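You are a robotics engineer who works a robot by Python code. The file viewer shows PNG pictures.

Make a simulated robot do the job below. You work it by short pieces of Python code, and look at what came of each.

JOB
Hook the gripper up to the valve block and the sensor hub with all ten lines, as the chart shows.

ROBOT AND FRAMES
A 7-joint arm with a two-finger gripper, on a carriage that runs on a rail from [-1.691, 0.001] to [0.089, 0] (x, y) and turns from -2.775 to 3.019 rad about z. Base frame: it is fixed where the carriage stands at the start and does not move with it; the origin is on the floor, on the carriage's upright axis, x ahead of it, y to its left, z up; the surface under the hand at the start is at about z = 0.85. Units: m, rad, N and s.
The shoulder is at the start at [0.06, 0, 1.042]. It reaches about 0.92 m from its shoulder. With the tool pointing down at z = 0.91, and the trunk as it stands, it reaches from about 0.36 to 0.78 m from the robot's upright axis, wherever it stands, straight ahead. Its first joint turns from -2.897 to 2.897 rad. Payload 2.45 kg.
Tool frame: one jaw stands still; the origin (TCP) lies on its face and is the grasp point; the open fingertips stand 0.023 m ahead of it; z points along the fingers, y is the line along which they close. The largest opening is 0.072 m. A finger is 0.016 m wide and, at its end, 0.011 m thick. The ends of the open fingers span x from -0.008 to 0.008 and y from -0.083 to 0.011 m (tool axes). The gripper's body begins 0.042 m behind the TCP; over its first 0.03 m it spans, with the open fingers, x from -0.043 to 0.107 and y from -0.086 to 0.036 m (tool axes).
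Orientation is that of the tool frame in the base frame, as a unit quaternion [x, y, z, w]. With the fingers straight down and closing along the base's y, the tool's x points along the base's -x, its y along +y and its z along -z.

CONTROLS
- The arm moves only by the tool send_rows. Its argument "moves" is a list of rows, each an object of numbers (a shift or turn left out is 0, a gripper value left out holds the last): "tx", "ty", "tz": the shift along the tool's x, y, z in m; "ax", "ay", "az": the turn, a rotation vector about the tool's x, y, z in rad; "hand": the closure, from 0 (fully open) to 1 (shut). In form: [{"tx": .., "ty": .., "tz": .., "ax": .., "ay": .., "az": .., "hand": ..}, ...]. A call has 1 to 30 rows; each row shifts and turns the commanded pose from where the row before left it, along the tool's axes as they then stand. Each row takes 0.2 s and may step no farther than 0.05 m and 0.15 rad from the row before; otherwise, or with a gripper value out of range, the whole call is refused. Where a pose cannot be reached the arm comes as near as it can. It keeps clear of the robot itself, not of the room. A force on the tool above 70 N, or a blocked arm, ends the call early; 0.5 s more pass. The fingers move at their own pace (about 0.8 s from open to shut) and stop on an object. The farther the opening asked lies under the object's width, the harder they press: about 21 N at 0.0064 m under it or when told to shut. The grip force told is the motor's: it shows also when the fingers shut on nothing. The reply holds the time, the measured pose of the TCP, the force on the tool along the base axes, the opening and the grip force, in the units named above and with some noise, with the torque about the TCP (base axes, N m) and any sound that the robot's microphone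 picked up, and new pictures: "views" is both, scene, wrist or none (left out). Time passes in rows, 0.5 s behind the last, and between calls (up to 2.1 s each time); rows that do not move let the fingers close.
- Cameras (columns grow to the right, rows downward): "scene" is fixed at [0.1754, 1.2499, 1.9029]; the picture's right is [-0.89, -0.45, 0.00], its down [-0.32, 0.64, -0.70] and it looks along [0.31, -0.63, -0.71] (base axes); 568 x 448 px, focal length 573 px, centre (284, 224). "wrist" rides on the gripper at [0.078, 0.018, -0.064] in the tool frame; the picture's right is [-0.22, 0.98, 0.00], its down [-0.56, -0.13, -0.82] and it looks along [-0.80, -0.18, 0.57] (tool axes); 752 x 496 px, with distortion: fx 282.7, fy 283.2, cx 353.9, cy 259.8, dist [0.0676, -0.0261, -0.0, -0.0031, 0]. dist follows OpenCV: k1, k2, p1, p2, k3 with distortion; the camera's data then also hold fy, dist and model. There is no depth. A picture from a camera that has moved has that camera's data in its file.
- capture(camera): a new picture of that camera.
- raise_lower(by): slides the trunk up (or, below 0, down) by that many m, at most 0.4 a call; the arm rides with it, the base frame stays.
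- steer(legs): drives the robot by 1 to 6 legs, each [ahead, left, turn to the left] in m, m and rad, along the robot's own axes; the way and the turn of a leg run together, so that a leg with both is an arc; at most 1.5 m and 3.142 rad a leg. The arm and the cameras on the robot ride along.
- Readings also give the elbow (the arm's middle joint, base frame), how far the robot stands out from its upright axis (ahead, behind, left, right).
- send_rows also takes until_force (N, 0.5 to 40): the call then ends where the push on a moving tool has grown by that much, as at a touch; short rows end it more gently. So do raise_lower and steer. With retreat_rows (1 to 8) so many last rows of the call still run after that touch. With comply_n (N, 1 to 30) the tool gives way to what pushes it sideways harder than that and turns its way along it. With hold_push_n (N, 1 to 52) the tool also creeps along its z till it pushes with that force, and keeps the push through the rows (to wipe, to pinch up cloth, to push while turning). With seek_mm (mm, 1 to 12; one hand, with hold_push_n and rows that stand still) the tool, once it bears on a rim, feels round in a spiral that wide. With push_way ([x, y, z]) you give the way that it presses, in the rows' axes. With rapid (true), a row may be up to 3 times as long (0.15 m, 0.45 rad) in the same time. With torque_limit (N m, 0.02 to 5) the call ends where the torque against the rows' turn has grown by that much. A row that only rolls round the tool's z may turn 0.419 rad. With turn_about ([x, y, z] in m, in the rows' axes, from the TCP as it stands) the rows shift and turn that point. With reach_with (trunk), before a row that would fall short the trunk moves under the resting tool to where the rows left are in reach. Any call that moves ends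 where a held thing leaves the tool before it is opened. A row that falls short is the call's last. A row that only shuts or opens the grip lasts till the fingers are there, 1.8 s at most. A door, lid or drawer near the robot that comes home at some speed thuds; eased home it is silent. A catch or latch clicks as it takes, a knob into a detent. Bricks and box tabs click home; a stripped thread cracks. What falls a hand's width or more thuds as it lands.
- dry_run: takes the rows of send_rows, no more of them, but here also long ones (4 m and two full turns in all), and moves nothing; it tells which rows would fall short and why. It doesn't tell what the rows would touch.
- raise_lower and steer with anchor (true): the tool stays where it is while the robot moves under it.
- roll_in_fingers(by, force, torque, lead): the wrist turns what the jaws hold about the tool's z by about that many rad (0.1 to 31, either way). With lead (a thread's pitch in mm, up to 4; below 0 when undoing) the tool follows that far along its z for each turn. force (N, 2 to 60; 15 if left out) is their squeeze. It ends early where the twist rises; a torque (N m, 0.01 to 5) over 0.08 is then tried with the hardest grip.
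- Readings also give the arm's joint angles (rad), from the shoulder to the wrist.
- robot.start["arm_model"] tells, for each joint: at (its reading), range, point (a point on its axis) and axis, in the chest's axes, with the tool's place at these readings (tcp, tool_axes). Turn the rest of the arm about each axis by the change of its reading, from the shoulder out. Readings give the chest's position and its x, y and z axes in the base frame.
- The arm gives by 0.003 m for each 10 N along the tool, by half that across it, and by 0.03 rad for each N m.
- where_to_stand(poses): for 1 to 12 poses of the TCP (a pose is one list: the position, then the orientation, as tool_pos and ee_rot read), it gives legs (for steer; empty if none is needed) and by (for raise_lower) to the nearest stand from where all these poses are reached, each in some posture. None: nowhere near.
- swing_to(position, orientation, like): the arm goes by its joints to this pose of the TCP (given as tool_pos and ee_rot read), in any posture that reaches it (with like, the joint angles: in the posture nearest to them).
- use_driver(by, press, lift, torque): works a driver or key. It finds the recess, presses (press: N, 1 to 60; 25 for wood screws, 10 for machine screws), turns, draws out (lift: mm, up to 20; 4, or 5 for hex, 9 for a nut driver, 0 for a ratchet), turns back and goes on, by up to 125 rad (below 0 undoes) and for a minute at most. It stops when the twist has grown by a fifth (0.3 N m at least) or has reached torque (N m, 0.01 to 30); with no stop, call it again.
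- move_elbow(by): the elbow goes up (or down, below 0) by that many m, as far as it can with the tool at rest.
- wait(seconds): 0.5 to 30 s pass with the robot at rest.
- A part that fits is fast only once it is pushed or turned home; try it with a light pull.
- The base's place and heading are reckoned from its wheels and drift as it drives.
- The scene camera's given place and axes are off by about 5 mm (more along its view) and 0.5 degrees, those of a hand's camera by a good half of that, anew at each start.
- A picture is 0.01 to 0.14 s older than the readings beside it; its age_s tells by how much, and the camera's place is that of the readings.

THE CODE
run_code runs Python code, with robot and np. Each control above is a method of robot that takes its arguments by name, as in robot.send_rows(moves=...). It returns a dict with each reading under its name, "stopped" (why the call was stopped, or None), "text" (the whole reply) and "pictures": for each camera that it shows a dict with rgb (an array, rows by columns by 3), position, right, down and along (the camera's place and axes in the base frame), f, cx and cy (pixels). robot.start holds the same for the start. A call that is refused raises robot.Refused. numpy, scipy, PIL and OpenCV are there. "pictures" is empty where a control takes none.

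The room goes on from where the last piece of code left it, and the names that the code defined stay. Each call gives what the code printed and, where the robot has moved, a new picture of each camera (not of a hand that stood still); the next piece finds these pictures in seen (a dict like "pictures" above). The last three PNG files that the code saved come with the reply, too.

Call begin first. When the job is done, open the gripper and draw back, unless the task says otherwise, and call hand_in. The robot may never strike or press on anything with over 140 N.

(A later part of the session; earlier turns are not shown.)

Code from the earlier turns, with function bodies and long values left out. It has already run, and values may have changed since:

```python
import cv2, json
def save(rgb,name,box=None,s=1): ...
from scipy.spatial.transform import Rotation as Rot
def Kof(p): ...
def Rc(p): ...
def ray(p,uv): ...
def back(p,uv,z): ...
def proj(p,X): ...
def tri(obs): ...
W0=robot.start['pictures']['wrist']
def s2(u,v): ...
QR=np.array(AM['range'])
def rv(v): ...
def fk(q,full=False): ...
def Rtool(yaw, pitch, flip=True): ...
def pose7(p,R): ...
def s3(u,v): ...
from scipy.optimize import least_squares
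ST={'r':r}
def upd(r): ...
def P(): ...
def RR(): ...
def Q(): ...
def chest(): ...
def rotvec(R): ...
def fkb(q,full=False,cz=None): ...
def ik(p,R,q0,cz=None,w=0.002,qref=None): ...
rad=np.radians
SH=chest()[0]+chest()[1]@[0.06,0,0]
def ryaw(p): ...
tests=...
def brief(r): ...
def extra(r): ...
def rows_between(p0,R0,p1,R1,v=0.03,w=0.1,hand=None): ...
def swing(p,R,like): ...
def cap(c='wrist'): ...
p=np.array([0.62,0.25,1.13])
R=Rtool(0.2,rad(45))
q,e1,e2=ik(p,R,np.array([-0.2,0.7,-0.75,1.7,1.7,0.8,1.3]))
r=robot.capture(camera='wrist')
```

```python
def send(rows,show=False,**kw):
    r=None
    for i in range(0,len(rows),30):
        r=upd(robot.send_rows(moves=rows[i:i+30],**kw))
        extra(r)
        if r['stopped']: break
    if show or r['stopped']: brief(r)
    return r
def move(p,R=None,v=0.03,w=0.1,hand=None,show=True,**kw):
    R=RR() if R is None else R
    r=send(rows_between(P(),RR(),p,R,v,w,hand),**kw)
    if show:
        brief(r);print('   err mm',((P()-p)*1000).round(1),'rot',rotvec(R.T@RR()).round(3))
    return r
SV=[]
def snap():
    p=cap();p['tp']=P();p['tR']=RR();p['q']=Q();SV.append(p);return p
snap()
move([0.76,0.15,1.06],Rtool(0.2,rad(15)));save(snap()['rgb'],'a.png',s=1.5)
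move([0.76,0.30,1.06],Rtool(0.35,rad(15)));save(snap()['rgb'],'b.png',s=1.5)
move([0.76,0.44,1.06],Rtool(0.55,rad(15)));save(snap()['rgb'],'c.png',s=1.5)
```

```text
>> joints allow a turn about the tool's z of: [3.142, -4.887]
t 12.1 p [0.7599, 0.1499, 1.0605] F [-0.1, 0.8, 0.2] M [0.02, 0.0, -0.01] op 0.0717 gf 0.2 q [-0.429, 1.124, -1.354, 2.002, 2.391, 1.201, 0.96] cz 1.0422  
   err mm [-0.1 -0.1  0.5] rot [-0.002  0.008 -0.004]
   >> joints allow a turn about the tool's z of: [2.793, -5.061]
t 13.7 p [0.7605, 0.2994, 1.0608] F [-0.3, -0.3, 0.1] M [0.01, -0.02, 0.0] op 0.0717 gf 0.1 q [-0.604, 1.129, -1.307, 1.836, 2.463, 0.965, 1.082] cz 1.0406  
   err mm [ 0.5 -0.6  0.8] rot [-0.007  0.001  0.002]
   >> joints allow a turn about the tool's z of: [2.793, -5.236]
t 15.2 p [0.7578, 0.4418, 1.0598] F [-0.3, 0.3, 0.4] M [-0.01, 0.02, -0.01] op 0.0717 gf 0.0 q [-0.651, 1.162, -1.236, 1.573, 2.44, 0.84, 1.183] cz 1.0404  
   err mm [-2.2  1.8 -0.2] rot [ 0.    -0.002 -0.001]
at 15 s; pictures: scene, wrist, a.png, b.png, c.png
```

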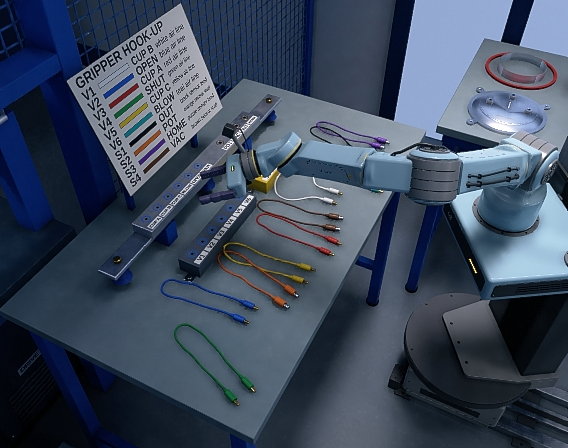

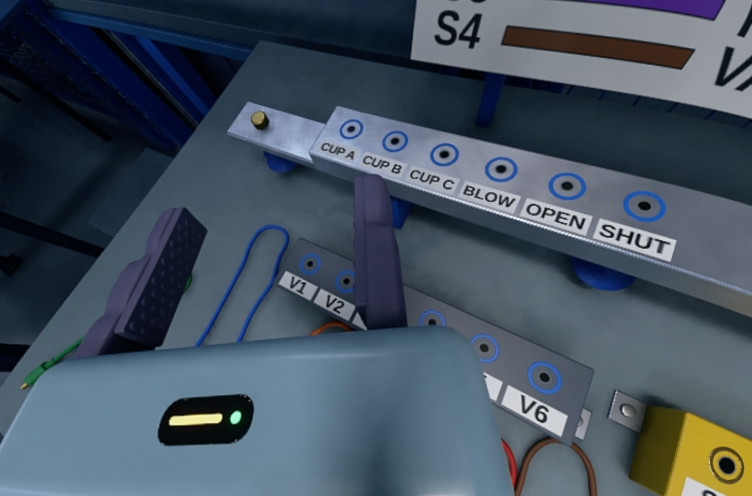

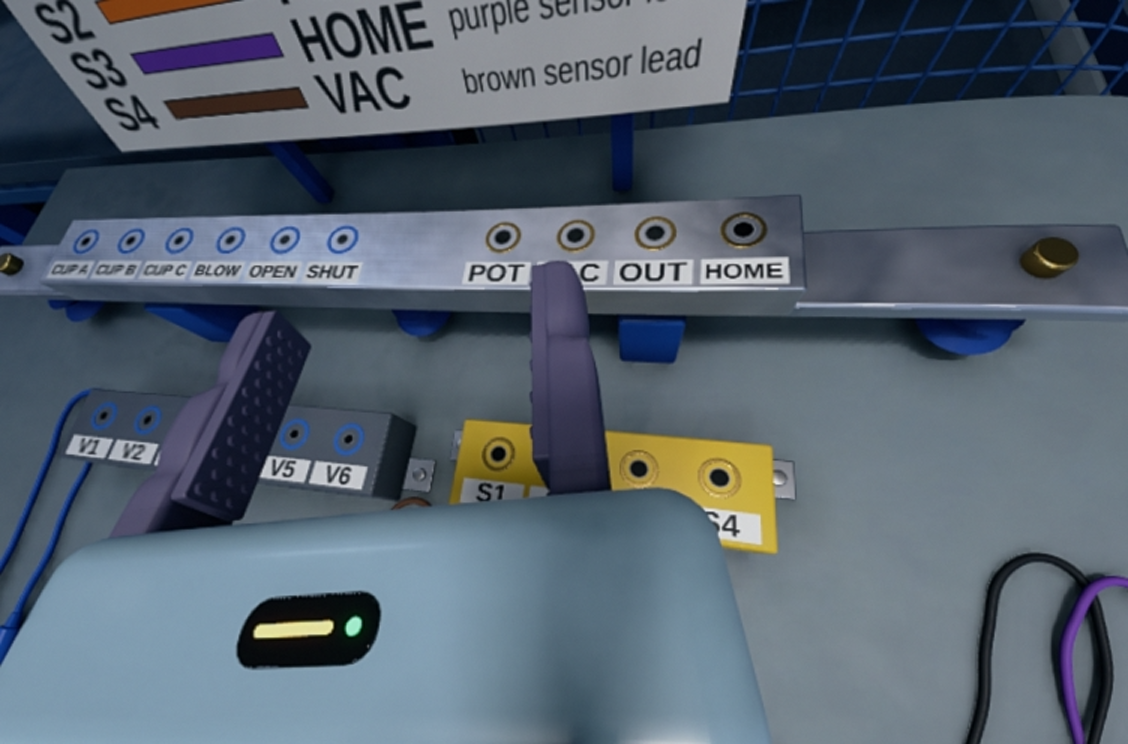

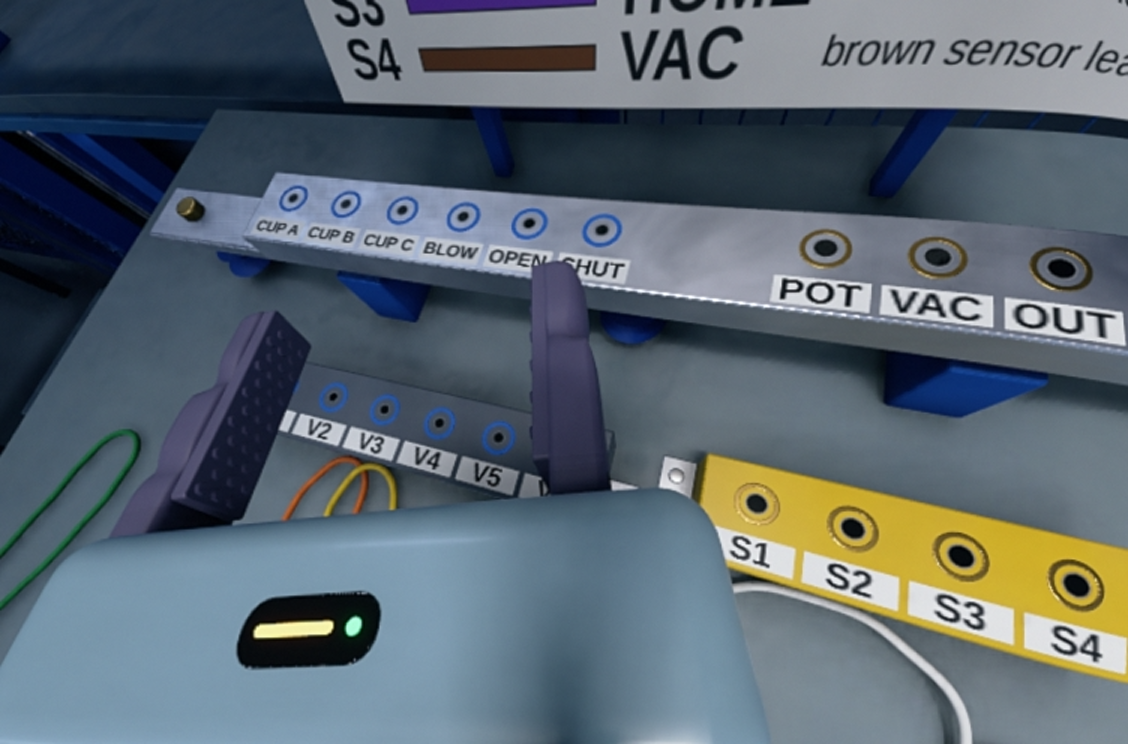

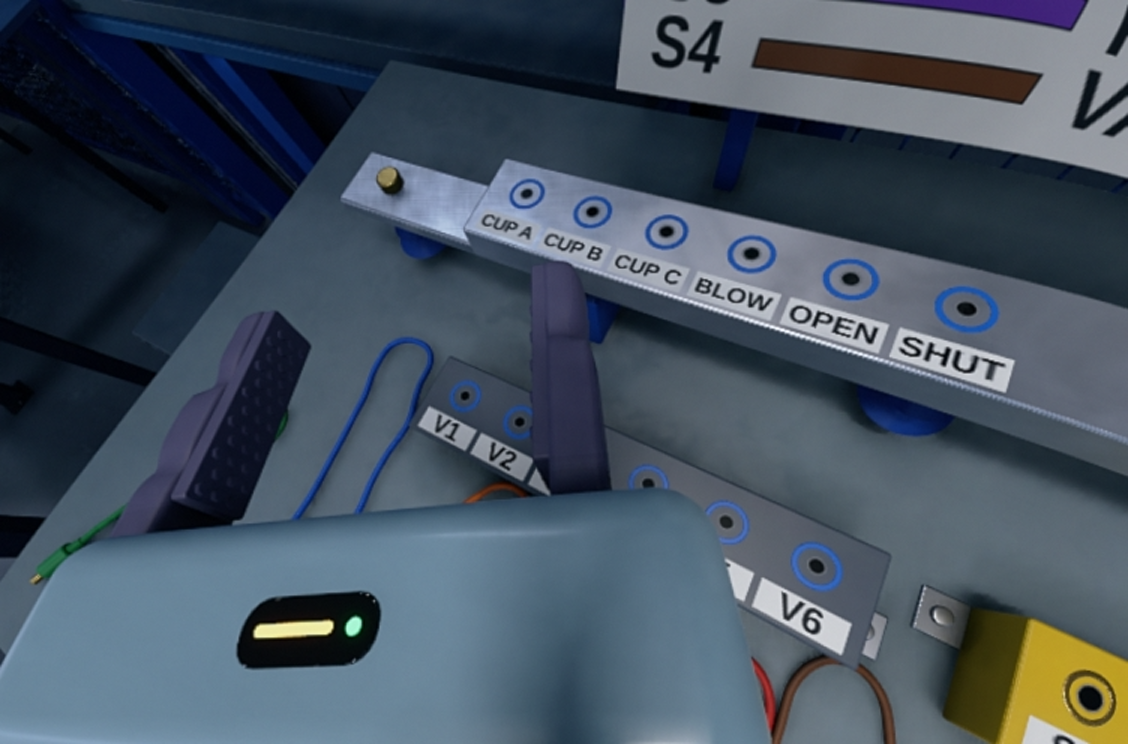

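```python
def settle(n=2,**kw):
    return send([dict(tx=0.0)]*n,**kw)
brief(settle());snap()
poses=[([0.80,0.46,1.03],Rtool(0.55,rad(25))),([0.78,0.50,1.04],Rtool(0.55,rad(45))),([0.76,0.36,1.02],Rtool(0.1,rad(40))),([0.70,0.40,1.0],Rtool(0.4,rad(15))),([0.80,0.25,1.04],Rtool(0.5,rad(30))),([0.82,0.12,1.02],Rtool(0.0,rad(25))),([0.78,0.12,1.03],Rtool(0.3,rad(55))),([0.70,0.12,0.99],Rtool(0.1,rad(20))),([0.70,0.2,1.05],Rtool(-0.2,rad(25))@rv([0,0,0.4])),([0.72,0.3,1.06],Rtool(0.4,rad(25))@rv([0,0,-0.5]))]
for p,R in poses:
    move(p,R,show=False);r=settle();brief(r);print('   err mm',((P()-p)*1000).round(1),'rot',rotvec(R.T@RR()).round(3));snap()
def sheet(ims,name,cols=2,s=1):
    h=max(i.shape[0] for i in ims);w=max(i.shape[1] for i in ims);rows=(len(ims)+cols-1)//cols
    o=np.zeros((rows*h,cols*w,3),np.uint8)
    for k,i in enumerate(ims): o[k//cols*h:k//cols*h+i.shape[0],k%cols*w:k%cols*w+i.shape[1]]=i
    save(o,name,s=s)
sheet([p['rgb'] for p in SV[5:]],'a.png',cols=3,s=0.7)
```

```text
>> mean force: [-0.12, 0.21, 0.24]
   >> joints allow a turn about the tool's z of: [2.793, -5.236]
t 15.7 p [0.7576, 0.442, 1.0595] F [0.0, 0.3, 0.4] M [-0.04, -0.03, 0.01] op 0.0717 gf 0.1 q [-0.651, 1.162, -1.236, 1.573, 2.44, 0.841, 1.182] cz 1.0404  
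   >> joints allow a turn about the tool's z of: [2.618, -5.236]
   >> mean force: [-0.2, 0.07, -0.21]
   >> joints allow a turn about the tool's z of: [2.618, -5.236]
t 17.1 p [0.8013, 0.46, 1.0305] F [-0.3, -0.7, -0.4] M [0.03, -0.02, -0.01] op 0.0717 gf 0.1 q [-0.483, 1.148, -1.059, 1.306, 2.1, 0.642, 1.491] cz 1.0449  
   err mm [1.3 0.  0.5] rot [ 0.011 -0.002 -0.   ]
   >> joints allow a turn about the tool's z of: [0.698, -6.283]
   >> mean force: [-0.15, 0.02, -0.02]
   >> joints allow a turn about the tool's z of: [0.698, -6.283]
t 18.9 p [0.7806, 0.4991, 1.0412] F [0.8, 0.3, -0.2] M [0.02, 0.0, 0.0] op 0.0717 gf 0.1 q [-0.452, 1.152, -1.082, 1.002, 1.129, 0.831, 2.358] cz 1.0449  
   err mm [ 0.6 -0.9  1.2] rot [-0.     0.001 -0.   ]
   >> joints allow a turn about the tool's z of: [0.524, -6.283]
   >> mean force: [-0.4, -0.47, 0.04]
   >> joints allow a turn about the tool's z of: [0.524, -6.283]
t 20.9 p [0.759, 0.3589, 1.0192] F [0.4, -0.1, 0.1] M [0.01, -0.02, 0.01] op 0.0717 gf 0.1 q [-0.604, 1.087, -1.185, 1.52, 1.363, 0.508, 2.436] cz 1.0427  
   err mm [-1.  -1.1 -0.8] rot [-0.002 -0.003 -0.   ]
   >> joints allow a turn about the tool's z of: [2.269, -5.061]
   >> mean force: [0.39, -0.03, 0.19]
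   >> joints allow a turn about the tool's z of: [2.269, -5.061]
t 23.0 p [0.6987, 0.4003, 0.9993] F [0.6, 0.5, 0.4] M [0.01, 0.01, -0.02] op 0.0717 gf 0.0 q [-0.852, 1.461, -1.477, 1.866, 2.564, 0.948, 1.405] cz 1.0434  
   err mm [-1.3  0.3 -0.7] rot [-0.001 -0.001  0.001]
   >> joints allow a turn about the tool's z of: [3.142, -4.887]
   >> mean force: [0.07, -0.24, -0.33]
   >> joints allow a turn about the tool's z of: [3.142, -4.887]
t 25.4 p [0.8012, 0.2495, 1.0381] F [0.2, 0.3, 0.4] M [-0.03, -0.03, -0.01] op 0.0717 gf 0.0 q [-0.403, 1.253, -1.449, 1.662, 1.957, 1.316, 1.295] cz 1.0433  
   err mm [ 1.2 -0.5 -1.9] rot [-0.001  0.006 -0.   ]
   >> joints allow a turn about the tool's z of: [2.443, -5.061]
   >> mean force: [0.17, -0.42, 0.11]
   >> joints allow a turn about the tool's z of: [2.443, -5.061]
t 27.7 p [0.8189, 0.1214, 1.024] F [0.1, -0.3, 0.0] M [0.02, -0.01, 0.02] op 0.0717 gf 0.0 q [-0.346, 1.354, -1.497, 1.758, 2.187, 0.983, 1.571] cz 1.0437  
   err mm [-1.1  1.4  4. ] rot [ 0.003 -0.001  0.002]
   >> joints allow a turn about the tool's z of: [1.396, -6.283]
   >> mean force: [-0.06, 0.35, -0.48]
   >> joints allow a turn about the tool's z of: [1.396, -6.283]
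t 30.0 p [0.7812, 0.1209, 1.0269] F [0.3, -0.7, 0.1] M [0.0, -0.01, 0.0] op 0.0717 gf 0.0 q [-0.234, 1.108, -1.393, 1.609, 1.309, 1.3, 1.59] cz 1.0422  
   err mm [ 1.2  0.9 -3.1] rot [-0.008 -0.006  0.001]
   >> joints allow a turn about the tool's z of: [3.142, -4.712]
   >> mean force: [0.34, 0.08, -0.14]
   >> joints allow a turn about the tool's z of: [3.142, -4.712]
t 32.4 p [0.6985, 0.1183, 0.991] F [0.4, 0.5, -0.6] M [0.01, 0.0, -0.02] op 0.0717 gf 0.0 q [-0.494, 1.321, -1.41, 2.222, 2.393, 1.356, 1.031] cz 1.0423  
   err mm [-1.5 -1.7  1. ] rot [ 0.002  0.005 -0.002]
   >> joints allow a turn about the tool's z of: [1.571, -5.585]
   >> mean force: [-0.13, 0.29, 0.1]
   >> joints allow a turn about the tool's z of: [1.571, -5.585]
t 34.6 p [0.7029, 0.2002, 1.0508] F [1.0, 0.2, 0.9] M [-0.02, 0.0, 0.01] op 0.0717 gf 0.0 q [-0.716, 1.023, -1.332, 2.012, 2.463, 0.367, 1.885] cz 1.0423  
   err mm [2.9 0.2 0.8] rot [-0.004 -0.005  0.002]
   >> joints allow a turn about the tool's z of: [3.316, -4.363]
   >> mean force: [-0.08, -0.66, -0.49]
   >> joints allow a turn about the tool's z of: [3.316, -4.363]
t 38.1 p [0.7185, 0.3001, 1.0606] F [0.6, -0.1, 0.2] M [0.0, -0.03, -0.01] op 0.0717 gf 0.0 q [-0.7, 1.241, -1.536, 1.923, 2.091, 1.182, 0.85] cz 1.0423  
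   err mm [-1.5  0.1  0.6] rot [ 0.005  0.003 -0.006]
at 38 s; pictures: scene, wrist, a.png
```

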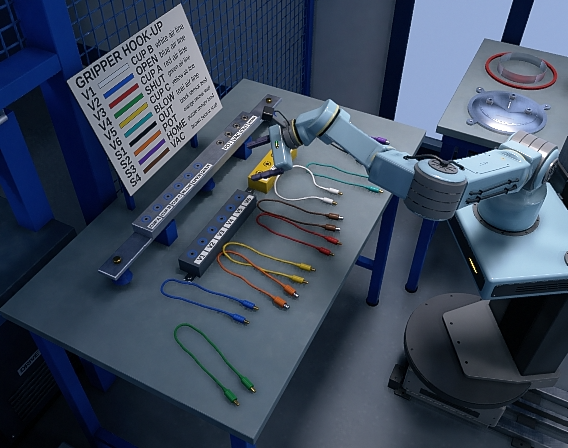

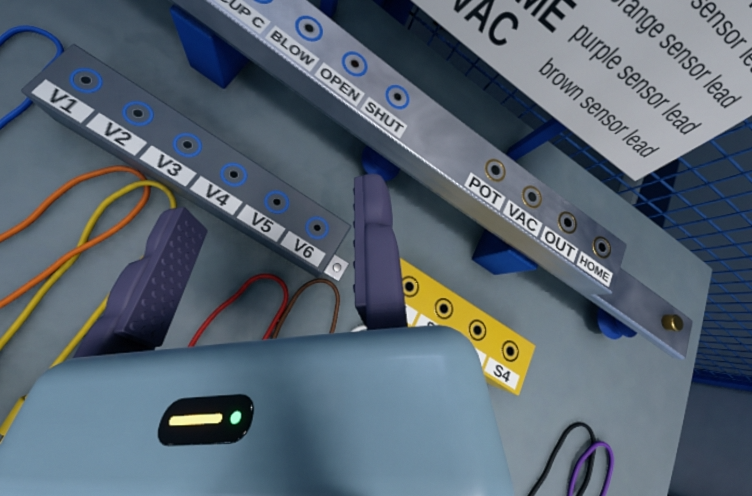

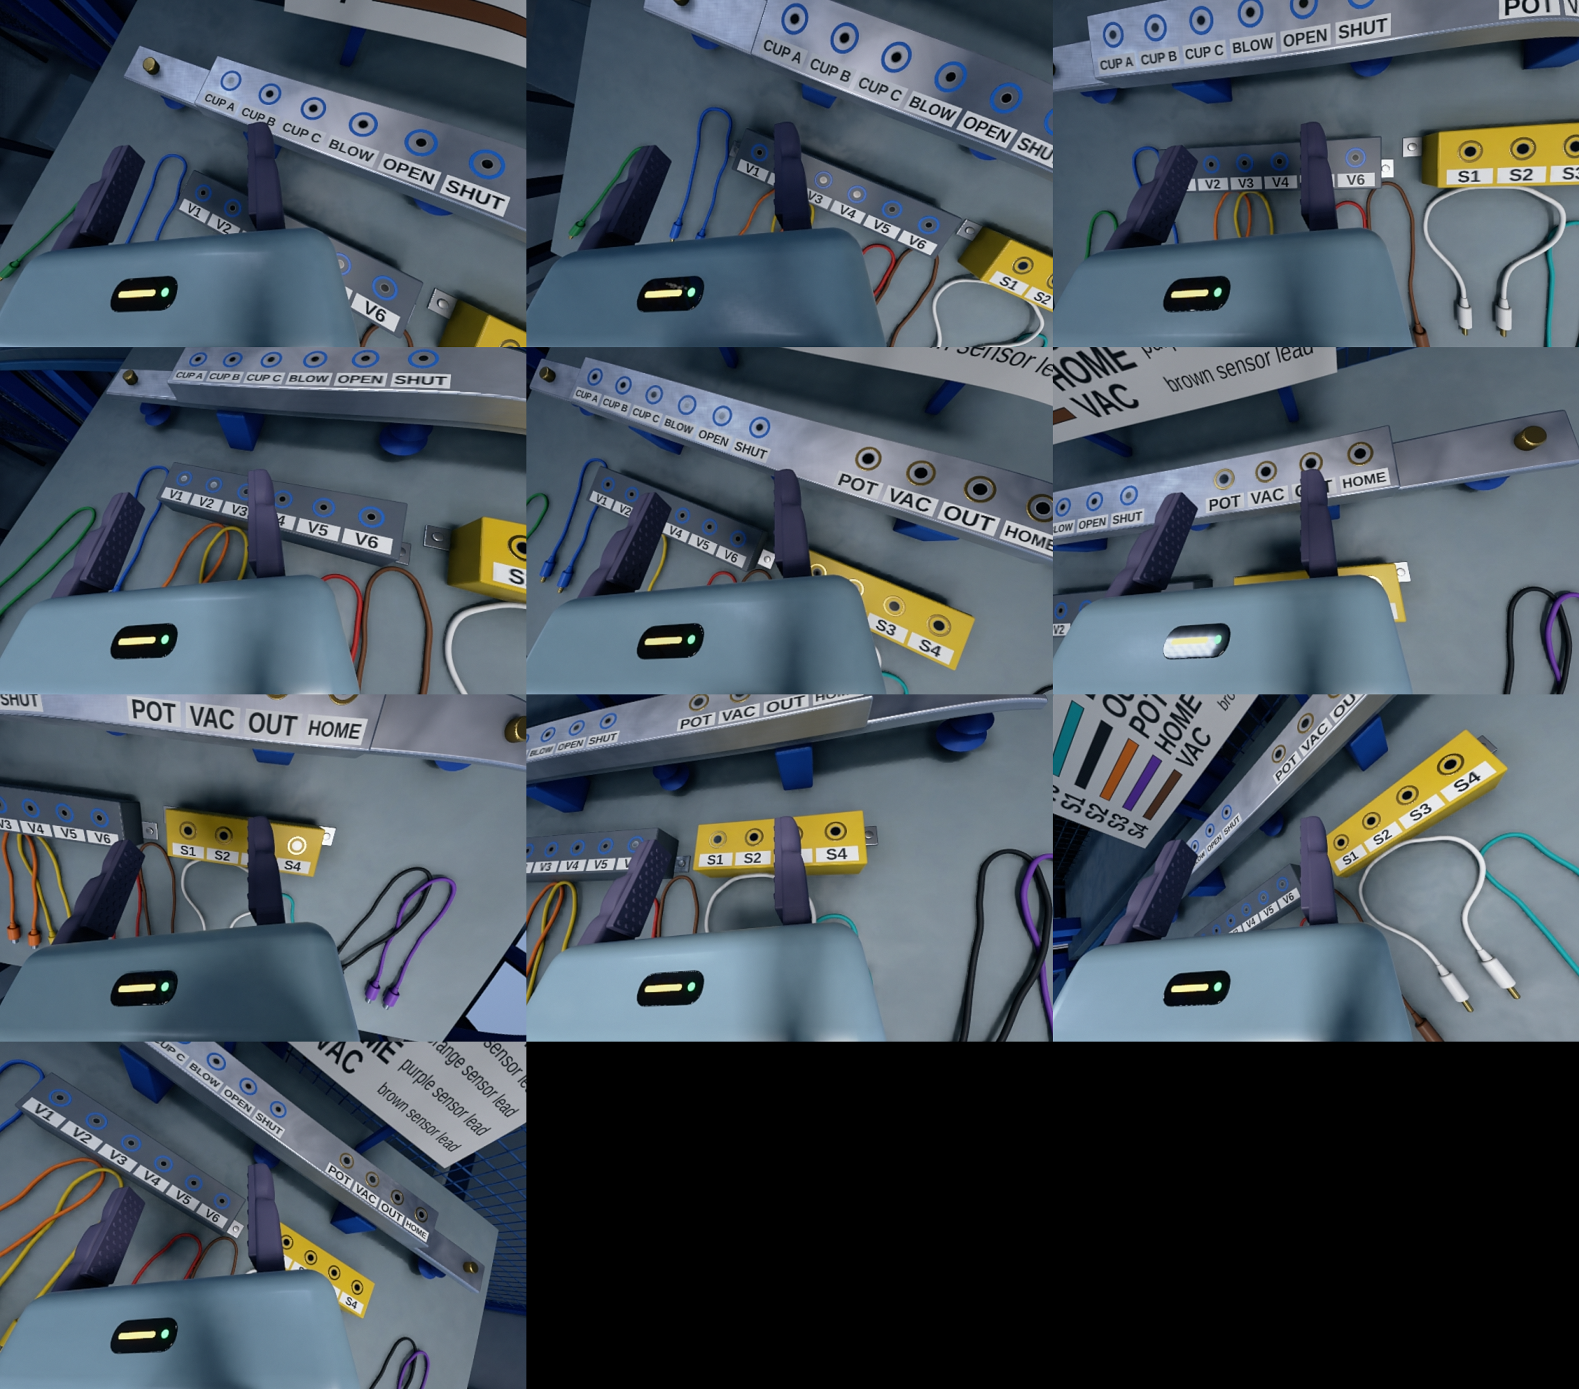

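```python
names=['V1','V2','V3','V4','V5','V6','S1','S2','S3','S4','CUPA','CUPB','CUPC','BLOW','OPEN','SHUT','POT','VAC','OUT','HOME']
SK={}
for i in range(6): SK[names[i]]=np.array([0.771,0.548-0.045*i,0.885]);SK[names[10+i]]=np.array([0.893,0.548-0.045*i,0.945])
for i in range(4): SK[names[6+i]]=np.array([0.771,0.211-0.045*i,0.885]);SK[names[16+i]]=np.array([0.893,0.211-0.045*i,0.945])
print(tri([(SV[0],(148,77)),(SV[3],(310,263))]),tri([(SV[0],(575,68)),(SV[1],(479,318))]),tri([(SV[1],(335,157)),(SV[2],(550,165))]),tri([(SV[1],(57,160)),(SV[3],(351,129))]),sep='\n')
HM=np.zeros((496,752),np.uint8)
cv2.fillPoly(HM,[np.array([(0,430),(35,365),(72,350),(125,265),(165,205),(188,203),(210,230),(168,345),(352,328),(350,175),(386,170),(402,240),(410,322),(460,325),(485,360),(518,496),(0,496)])],1)
def rect(p,c,half=0.02,res=0.00025,z=None,ax=((0,-1,0),(-1,0,0))):
    n=int(round(half/res));g=np.arange(-n,n+1)*res
    U,Vv=np.meshgrid(g,g)
    X=np.array(c)+U[...,None]*np.array(ax[0])+Vv[...,None]*np.array(ax[1])
    uv=proj(p,X.reshape(-1,3)).reshape(2*n+1,2*n+1,2).astype(np.float32)
    return cv2.remap(p['rgb'],uv[...,0],uv[...,1],cv2.INTER_CUBIC),uv
ims=[rect(SV[k],SK[n])[0] for k,n in [(5,'CUPC'),(6,'CUPB'),(3,'V6'),(12,'S4'),(10,'HOME'),(9,'VAC')]]
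sheet(ims,'a.png',cols=3,s=2.5)
```

```text
(array([0.767 , 0.5412, 0.8857]), [array([-0.3,  0.4]), array([ 0.5, -0.2])])
(array([0.7673, 0.0752, 0.8867]), [array([0.5, 0.8]), array([-0.8, -1. ])])
(array([0.8887, 0.2085, 0.9473]), [array([ 0. , -0.2]), array([-0.1,  0.3])])
(array([0.8872, 0.5409, 0.9474]), [array([0., 0.]), array([ 0., -0.])])
at 38 s; pictures: a.png
```

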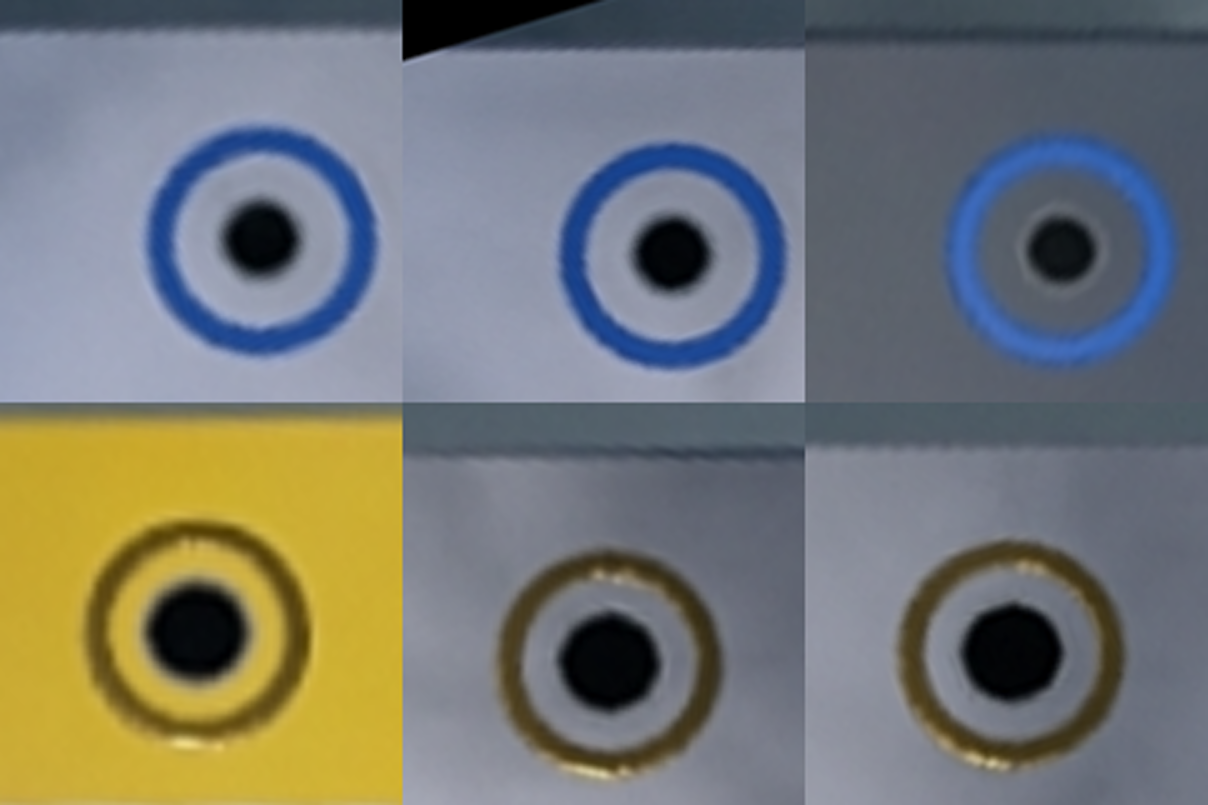

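```python
for n in names:
    far=SK[n][0]>0.8
    SK[n]=np.array([0.888 if far else 0.767, SK[n][1]-0.002-0.005*(SK[n][1]-0.075)/0.47, 0.947 if far else 0.886])
from scipy.optimize import minimize
from scipy.ndimage import map_coordinates
def detect(p,c,search=0.006,mask=None,rmax=0.0125):
    mask=HM if mask is None else mask
    if (np.array(c)-p['position'])@p['along']<0.03: return None
    res=0.00025
    im,uv=rect(p,c,0.022,res);n=im.shape[0]//2
    im=im.astype(np.float32)
    ok=(uv[...,0]>2)&(uv[...,0]<749)&(uv[...,1]>2)&(uv[...,1]<493)
    ok&=cv2.remap(mask,uv[...,0],uv[...,1],cv2.INTER_NEAREST)==0
    rs=np.arange(0.002,rmax,0.0005)/res;th=np.arange(48)*2*np.pi/48
    dx=rs[:,None]*np.cos(th);dy=rs[:,None]*np.sin(th)
    def cost(o):
        v=cv2.remap(im,(n+o[0]+dx).astype(np.float32),(n+o[1]+dy).astype(np.float32),cv2.INTER_LINEAR)
        v=v-v.mean(0,keepdims=True)
        m=v.mean(1,keepdims=True)
        return ((v-m)**2).sum()/((v**2).sum()+1e-6)
    s=int(search/res)
    g=[(cost((a,b)),a,b) for a in range(-s,s+1,3) for b in range(-s,s+1,3)]
    c0,a,b=min(g)
    o=minimize(cost,[a,b],method='Nelder-Mead',options=dict(xatol=0.05,fatol=1e-5,initial_simplex=np.array([[a,b],[a+2,b],[a,b+2]],float)))
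    a,b=o.x
    okv=cv2.remap(ok.astype(np.uint8),(n+a+dx).astype(np.float32),(n+b+dy).astype(np.float32),cv2.INTER_NEAREST)
    if okv.mean()<0.97 or o.fun>0.4: return None
    X=np.array(c)+np.array([-b*res,-a*res,0])
    return proj(p,X),o.fun,X
OBS=[]
for k,p in enumerate(SV):
    if k==3: continue
    for n in names:
        d=detect(p,SK[n])
        if d is not None: OBS.append((k,n,d[0],d[1]))
print(len(OBS),{n:sum(o[1]==n for o in OBS) for n in names})
def corr(p,h):
    q=dict(p);R=Rot.from_matrix(Rc(p)).as_matrix()
    q['position']=np.array(p['position'])+R@h[:3]
    R2=R@rv(h[3:6]);q['right'],q['down'],q['along']=R2.T
    return q
def bundle(per=True):
    ks=sorted(set(o[0] for o in OBS))
    def f(x):
        h=x[:6];S=x[6:66].reshape(20,3);e=[]
        d=x[66:].reshape(-1,6)
        for j,k in enumerate(ks):
            ob=[o for o in OBS if o[0]==k]
            pc=corr(SV[k],h+(d[j] if per else 0))
            e.append(((proj(pc,S[[names.index(o[1]) for o in ob]])-np.array([o[2] for o in ob]))/0.2).ravel())
        e.append(h/np.array([.003]*3+[.006]*3))
        e.append((d/np.array([.0005]*3+[.002]*3)).ravel())
        return np.concatenate(e)
    x0=np.r_[np.zeros(6),np.array([SK[n] for n in names]).ravel(),np.zeros(6*len(ks))]
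    s=least_squares(f,x0,loss='soft_l1',x_scale=0.001)
    return s,ks
s,ks=bundle()
HE=s.x[:6];print('HE',HE,'rms px',0.2*np.sqrt(np.mean(s.fun[:2*len(OBS)]**2)))
print('sd',np.sqrt(np.diag(np.linalg.inv(s.jac.T@s.jac)))[:9])
for n,x in zip(names,s.x[6:66].reshape(20,3)): print(n,x);SK[n]=x.copy()
print((s.x[66:].reshape(-1,6)*1000).round(1))
```

```text
157 {'V1': 8, 'V2': 9, 'V3': 7, 'V4': 9, 'V5': 9, 'V6': 11, 'S1': 9, 'S2': 7, 'S3': 5, 'S4': 8, 'CUPA': 8, 'CUPB': 8, 'CUPC': 8, 'BLOW': 10, 'OPEN': 11, 'SHUT': 10, 'POT': 6, 'VAC': 6, 'OUT': 5, 'HOME': 3}
HE [-0.0005  0.002   0.0007  0.0013 -0.002   0.0012] rms px 0.06943208960547896
sd [0.0007 0.0006 0.0009 0.0018 0.0012 0.0015 0.0007 0.0008 0.001 ]
V1 [0.7636 0.5398 0.8895]
V2 [0.7637 0.4958 0.8893]
V3 [0.7638 0.4518 0.8892]
V4 [0.7637 0.4078 0.8893]
V5 [0.7637 0.3637 0.8893]
V6 [0.7637 0.3198 0.8893]
S1 [0.7638 0.2098 0.8893]
S2 [0.7638 0.1658 0.8893]
S3 [0.764  0.1218 0.8889]
S4 [0.764  0.0777 0.8888]
CUPA [0.8834 0.5395 0.9495]
CUPB [0.8834 0.4956 0.9494]
CUPC [0.8835 0.4517 0.9493]
BLOW [0.8835 0.4077 0.9492]
OPEN [0.8836 0.3637 0.9492]
SHUT [0.8836 0.3197 0.9492]
POT [0.8838 0.2098 0.949 ]
VAC [0.8839 0.1658 0.9489]
OUT [0.8844 0.1214 0.9483]
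HOME [0.8841 0.0777 0.9489]
[[-0.   0.3 -0.3 -0.4 -1.2 -0. ]
 [-1.1  0.2  0.1 -0.3 -1.1  0.3]
 [ 0.3  0.5  0.  -1.6 -0.5  1.2]
 [ 0.  -0.1  0.   0.2  0.3 -0.8]
 [-0.1  0.3  1.3  0.6 -0.3  0.4]
 [ 0.1 -0.1 -0.  -0.3  0.6  0.9]
 [ 0.1 -0.   0.1  4.2  1.3 -0.3]
 [-0.1 -0.7 -0.4  2.4 -0.7  0.2]
 [ 1.5  0.2  0.  -0.7  0.8 -0.7]
 [-0.5 -0.8  0.   0.3  0.2 -1.2]
 [ 0.1  0.8 -0.2 -2.3  0.2 -0.7]
 [ 0.2  0.   0.1 -0.3  0.4  0.3]
 [ 0.2 -0.5  0.3 -0.4  0.2 -0.2]
 [-0.7 -0.3 -0.3  0.8 -0.4  0.9]]
at 38 s; pictures: none, as the robot has not moved
```

```python
ys=[0.5397,0.4957,0.4517,0.4077,0.3637,0.3197,0.2098,0.1658,0.1218,0.0778]
for i in range(10):
    SK[names[i]]=np.array([0.7637+0.00003*i,ys[i],0.8893-0.00004*i]);SK[names[10+i]]=np.array([0.8834+0.00007*i,ys[i],0.9494-0.00006*i])
def dry(path):
    rows=[];p0,R0=P(),RR()
    for p,R in path:
        rows+=rows_between(p0,R0,p,R,0.1,0.3);p0,R0=np.array(p),R
    r=robot.dry_run(moves=rows);return r['text']
for b in [10,15,20,25]:
    R=Rtool(ryaw(SK['CUPA']),rad(b));p=SK['CUPA']+[0,0,0.02]-0.014*R[:,2]
    print(b,dry([(p+[-0.1,-0.07,0.06],R),(p+[0,0,0.03],R),(p,R)]))
```

```text
10 every row is in reach
15 every row is in reach
20 every row is in reach
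25 every row is in reach
at 38 s; pictures: scene, wrist
```

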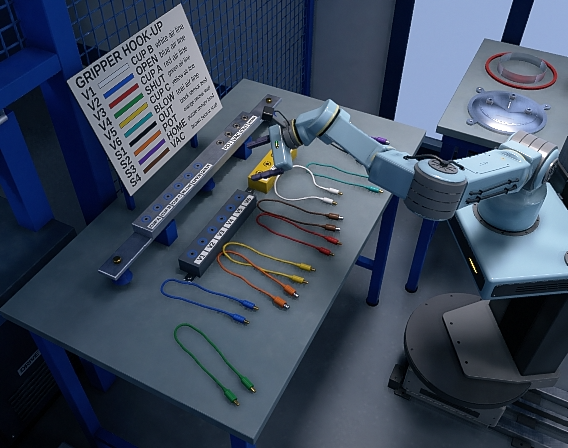

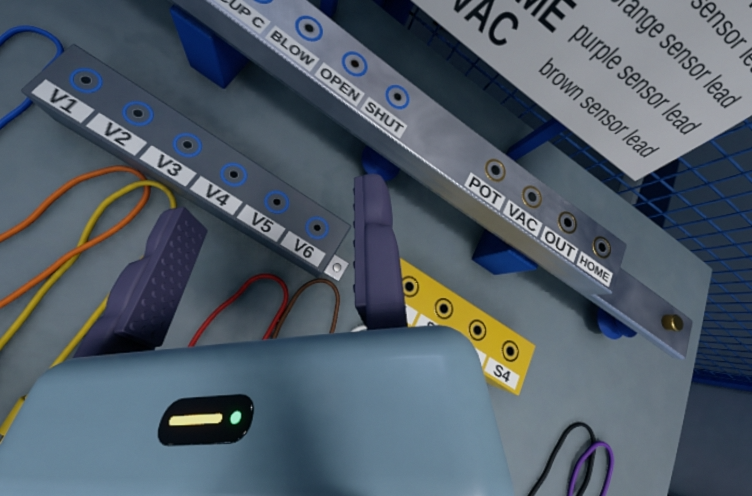

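```python
def extra(r):
    keys=('t:','tool_pos','ee_rot','wrist_force','moment','opening','grip_force','joint angles','elbow','trunk travel','robot x','stands out','chest','joints allow','mean force')
    for l in r['text'].split('\n'):
        if not l.startswith(keys): print('   >>',l)
CMD={'p':P(),'R':RR()}
def sync(): CMD['p']=P();CMD['R']=RR()
def send(rows,show=False,**kw):
    r=None
    for i in range(0,len(rows),30):
        ch=rows[i:i+30]
        r=upd(robot.send_rows(moves=ch,**kw))
        extra(r)
        for w in ch:
            CMD['p']=CMD['p']+CMD['R']@[w.get('tx',0),w.get('ty',0),w.get('tz',0)]
            CMD['R']=CMD['R']@rv([w.get('ax',0),w.get('ay',0),w.get('az',0)])
        if r['stopped'] or 'hold_push_n' in kw or 'comply_n' in kw: sync()
        if r['stopped']: break
    if show or r['stopped']: brief(r)
    return r
def move(p,R=None,v=0.03,w=0.1,hand=None,show=True,**kw):
    R=CMD['R'] if R is None else R;p=np.array(p,float)
    r=send(rows_between(CMD['p'],CMD['R'],p,R,v,w,hand),**kw)
    if show:
        brief(r);print('   err mm',((P()-p)*1000).round(1),'rot',rotvec(R.T@RR()).round(3))
    return r
def swing(p,R,like):
    r=upd(robot.swing_to(position=list(map(float,p)),orientation=list(map(float,Rot.from_matrix(R).as_quat())),like=list(map(float,like))));brief(r);extra(r)
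    CMD['p']=np.array(p,float);CMD['R']=R.copy();return r
def snap():
    p=corr(cap(),HE);p['tp']=P();p['tR']=RR();p['q']=Q();SV.append(p);return p
def ortho(p,c,half=(0.1,0.1),res=0.0004,z=0.856,grid=0.02):
    # up = +x, left = +y
    xs=c[0]+half[0]-np.arange(int(2*half[0]/res))*res;yy=c[1]+half[1]-np.arange(int(2*half[1]/res))*res
    Y,X=np.meshgrid(yy,xs);W=np.stack([X,Y,np.full_like(X,z)],-1).reshape(-1,3)
    Xc=(W-p['position'])@Rc(p);K,d=Kof(p)
    zc=np.maximum(Xc[:,2],1e-4);a=Xc[:,0]/zc;b=Xc[:,1]/zc;r2=a*a+b*b;k=1+d[0]*r2+d[1]*r2*r2
    u=K[0,0]*(a*k+2*d[2]*a*b+d[3]*(r2+2*a*a))+K[0,2];v=K[1,1]*(b*k+d[2]*(r2+2*b*b)+2*d[3]*a*b)+K[1,2]
    u[(r2>3.2)|(Xc[:,2]<0.005)]=-10
    im=cv2.remap(p['rgb'],u.reshape(X.shape).astype(np.float32),v.reshape(X.shape).astype(np.float32),cv2.INTER_CUBIC)
    if grid:
        ov=im.copy()
        for g in np.arange(np.ceil(xs[-1]/grid),np.floor(xs[0]/grid)+1)*grid:
            j=int(round((xs[0]-g)/res));cv2.line(ov,(0,j),(im.shape[1],j),(255,255,255),1)
        for g in np.arange(np.ceil(yy[-1]/grid),np.floor(yy[0]/grid)+1)*grid:
            j=int(round((yy[0]-g)/res));cv2.line(ov,(j,0),(j,im.shape[0]),(255,255,255),1)
        im=cv2.addWeighted(im,0.8,ov,0.2,0)
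        for g in np.arange(np.ceil(xs[-1]/grid),np.floor(xs[0]/grid)+1)*grid:
            j=int(round((xs[0]-g)/res));cv2.putText(im,'%.2f'%g,(2,j-2),0,0.4,(255,255,0),1)
        for g in np.arange(np.ceil(yy[-1]/grid),np.floor(yy[0]/grid)+1)*grid:
            j=int(round((yy[0]-g)/res));cv2.putText(im,'%.2f'%g,(j+2,12),0,0.4,(255,255,0),1)
    return im
move([0.62,0.05,1.05],Rtool(0,rad(45)))
move([0.56,-0.03,0.98],Rtool(0,rad(50)));p1=snap()
move([0.55,-0.08,0.93],Rtool(0,rad(65)));p2=snap()
save(ortho(p1,(0.62,-0.04),(0.14,0.14),0.0003),'a.png');save(ortho(p2,(0.55,-0.05),(0.06,0.09),0.00015,grid=0.01),'b.png')
```

```text
t 40.4 p [0.6201, 0.0513, 1.0489] F [-1.0, -0.7, -0.3] M [0.0, 0.0, 0.01] op 0.0717 gf 0.1 q [-0.517, 0.904, -1.566, 2.288, 1.635, 1.084, 1.309] cz 1.0418  
   err mm [ 0.1  1.3 -1.1] rot [0.001 0.003 0.007]
t 41.8 p [0.5567, -0.0276, 0.9808] F [-0.4, 0.7, 0.0] M [0.03, 0.01, 0.0] op 0.0717 gf 0.0 q [-0.236, 0.894, -1.414, 2.48, 1.681, 1.267, 0.859] cz 1.0423  
   err mm [-3.3  2.4  0.8] rot [0.003 0.006 0.01 ]
t 42.8 p [0.5483, -0.0791, 0.9279] F [0.1, -0.3, -1.0] M [0.03, -0.03, 0.0] op 0.0717 gf 0.1 q [-0.017, 0.96, -1.295, 2.36, 1.442, 1.225, 0.956] cz 1.0423  
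   err mm [-1.7  0.9 -2.1] rot [0.007 0.001 0.008]
at 43 s; pictures: scene, wrist, a.png, b.png
```

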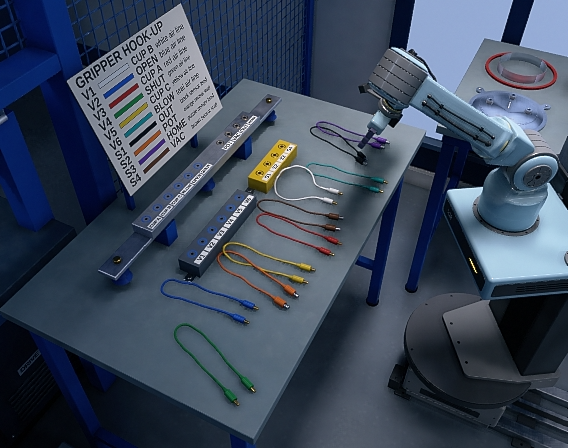

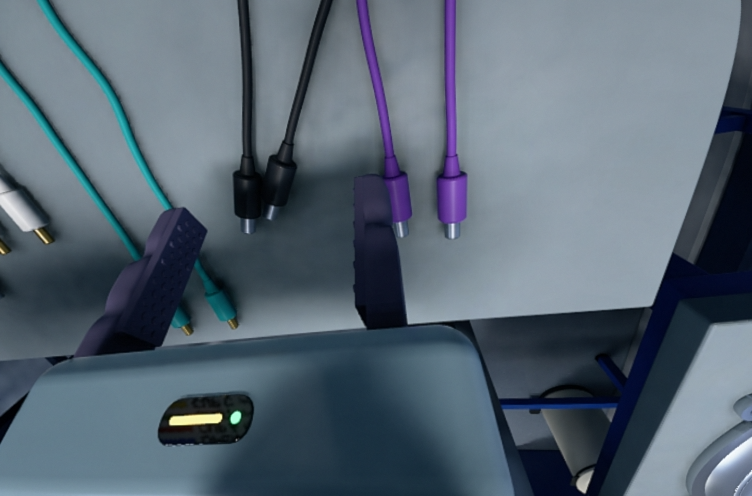

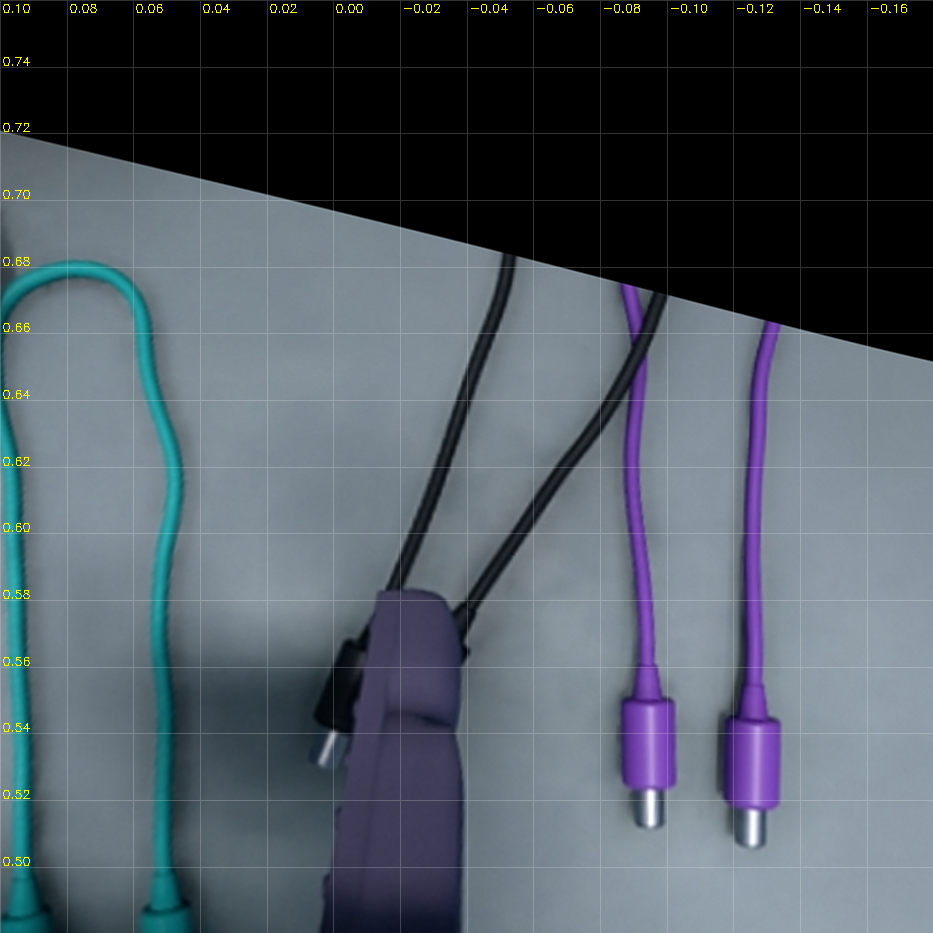

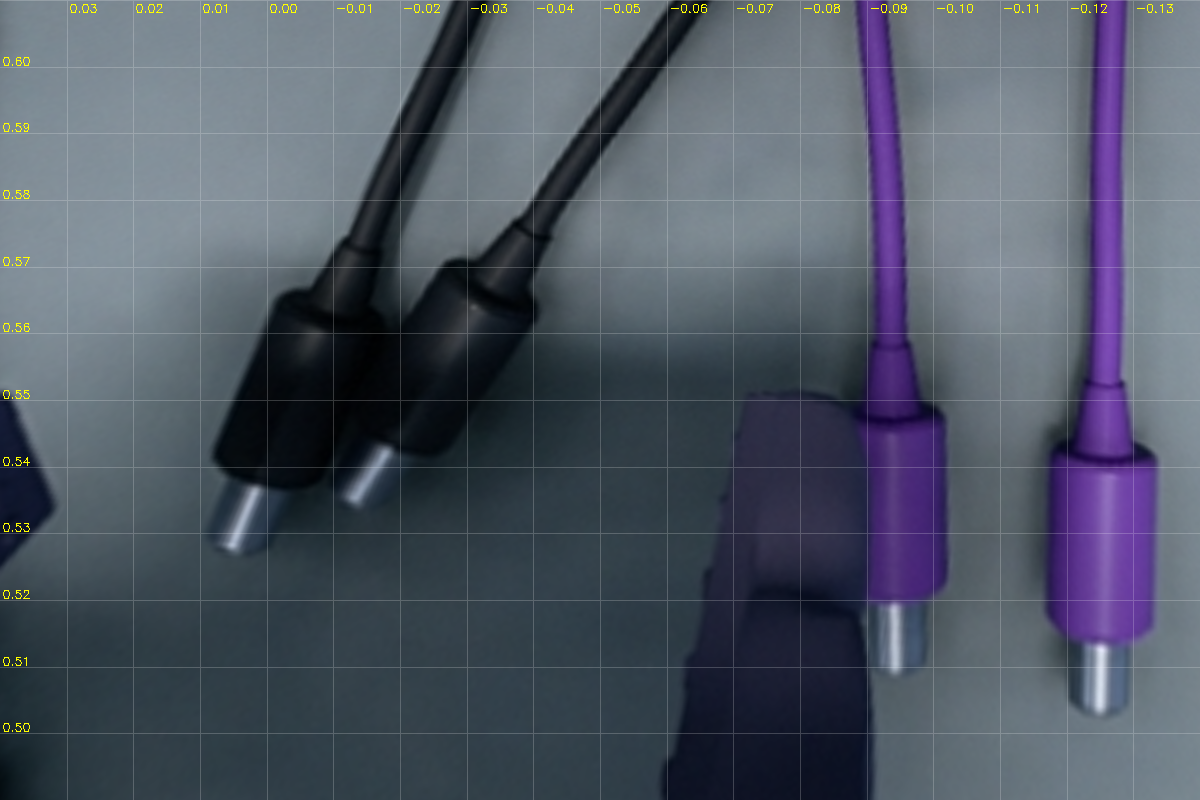

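```python
ims=[]
for h in [0.5,0.7,0.85,1.0]:
    r=send([dict(hand=h)]);r=settle();print(h,r['opening'],r['grip_force'],P())
    ims.append(snap()['rgb'][120:380,200:460])
sheet(ims,'a.png',cols=4,s=1.5)
move([0.66,-0.03,0.97],Rtool(0,rad(55)));settle();p1=snap()
save(ortho(p1,(0.68,-0.08),(0.09,0.08),0.0002),'b.png')
move([0.56,0.12,0.96],Rtool(0,rad(55)));settle();p2=snap()
save(ortho(p2,(0.56,0.13),(0.12,0.11),0.0002,grid=0.01),'c.png')
```

```text
0.5 0.0359 0.1 [ 0.5487 -0.0796  0.928 ]
0.7 0.0222 0.0 [ 0.5487 -0.0796  0.928 ]
0.85 0.0107 0.1 [ 0.5487 -0.0796  0.928 ]
1.0 0.0 16.0 [ 0.5487 -0.0796  0.928 ]
t 48.8 p [0.6591, -0.0293, 0.9683] F [0.6, -0.3, 0.4] M [0.0, -0.03, 0.01] op 0.0 gf 16.1 q [-0.145, 1.021, -1.34, 2.119, 1.546, 1.185, 1.244] cz 1.0416  
   err mm [-0.9  0.7 -1.7] rot [-0.004  0.     0.007]
t 51.1 p [0.561, 0.1186, 0.9575] F [0.0, 0.6, 0.4] M [0.01, 0.02, 0.01] op 0.0 gf 16.3 q [-0.681, 1.045, -1.452, 2.421, 1.689, 1.054, 1.428] cz 1.0424  
   err mm [ 1.  -1.4 -2.5] rot [-0.004  0.     0.007]
at 52 s; pictures: scene, wrist, a.png, b.png, c.png
```

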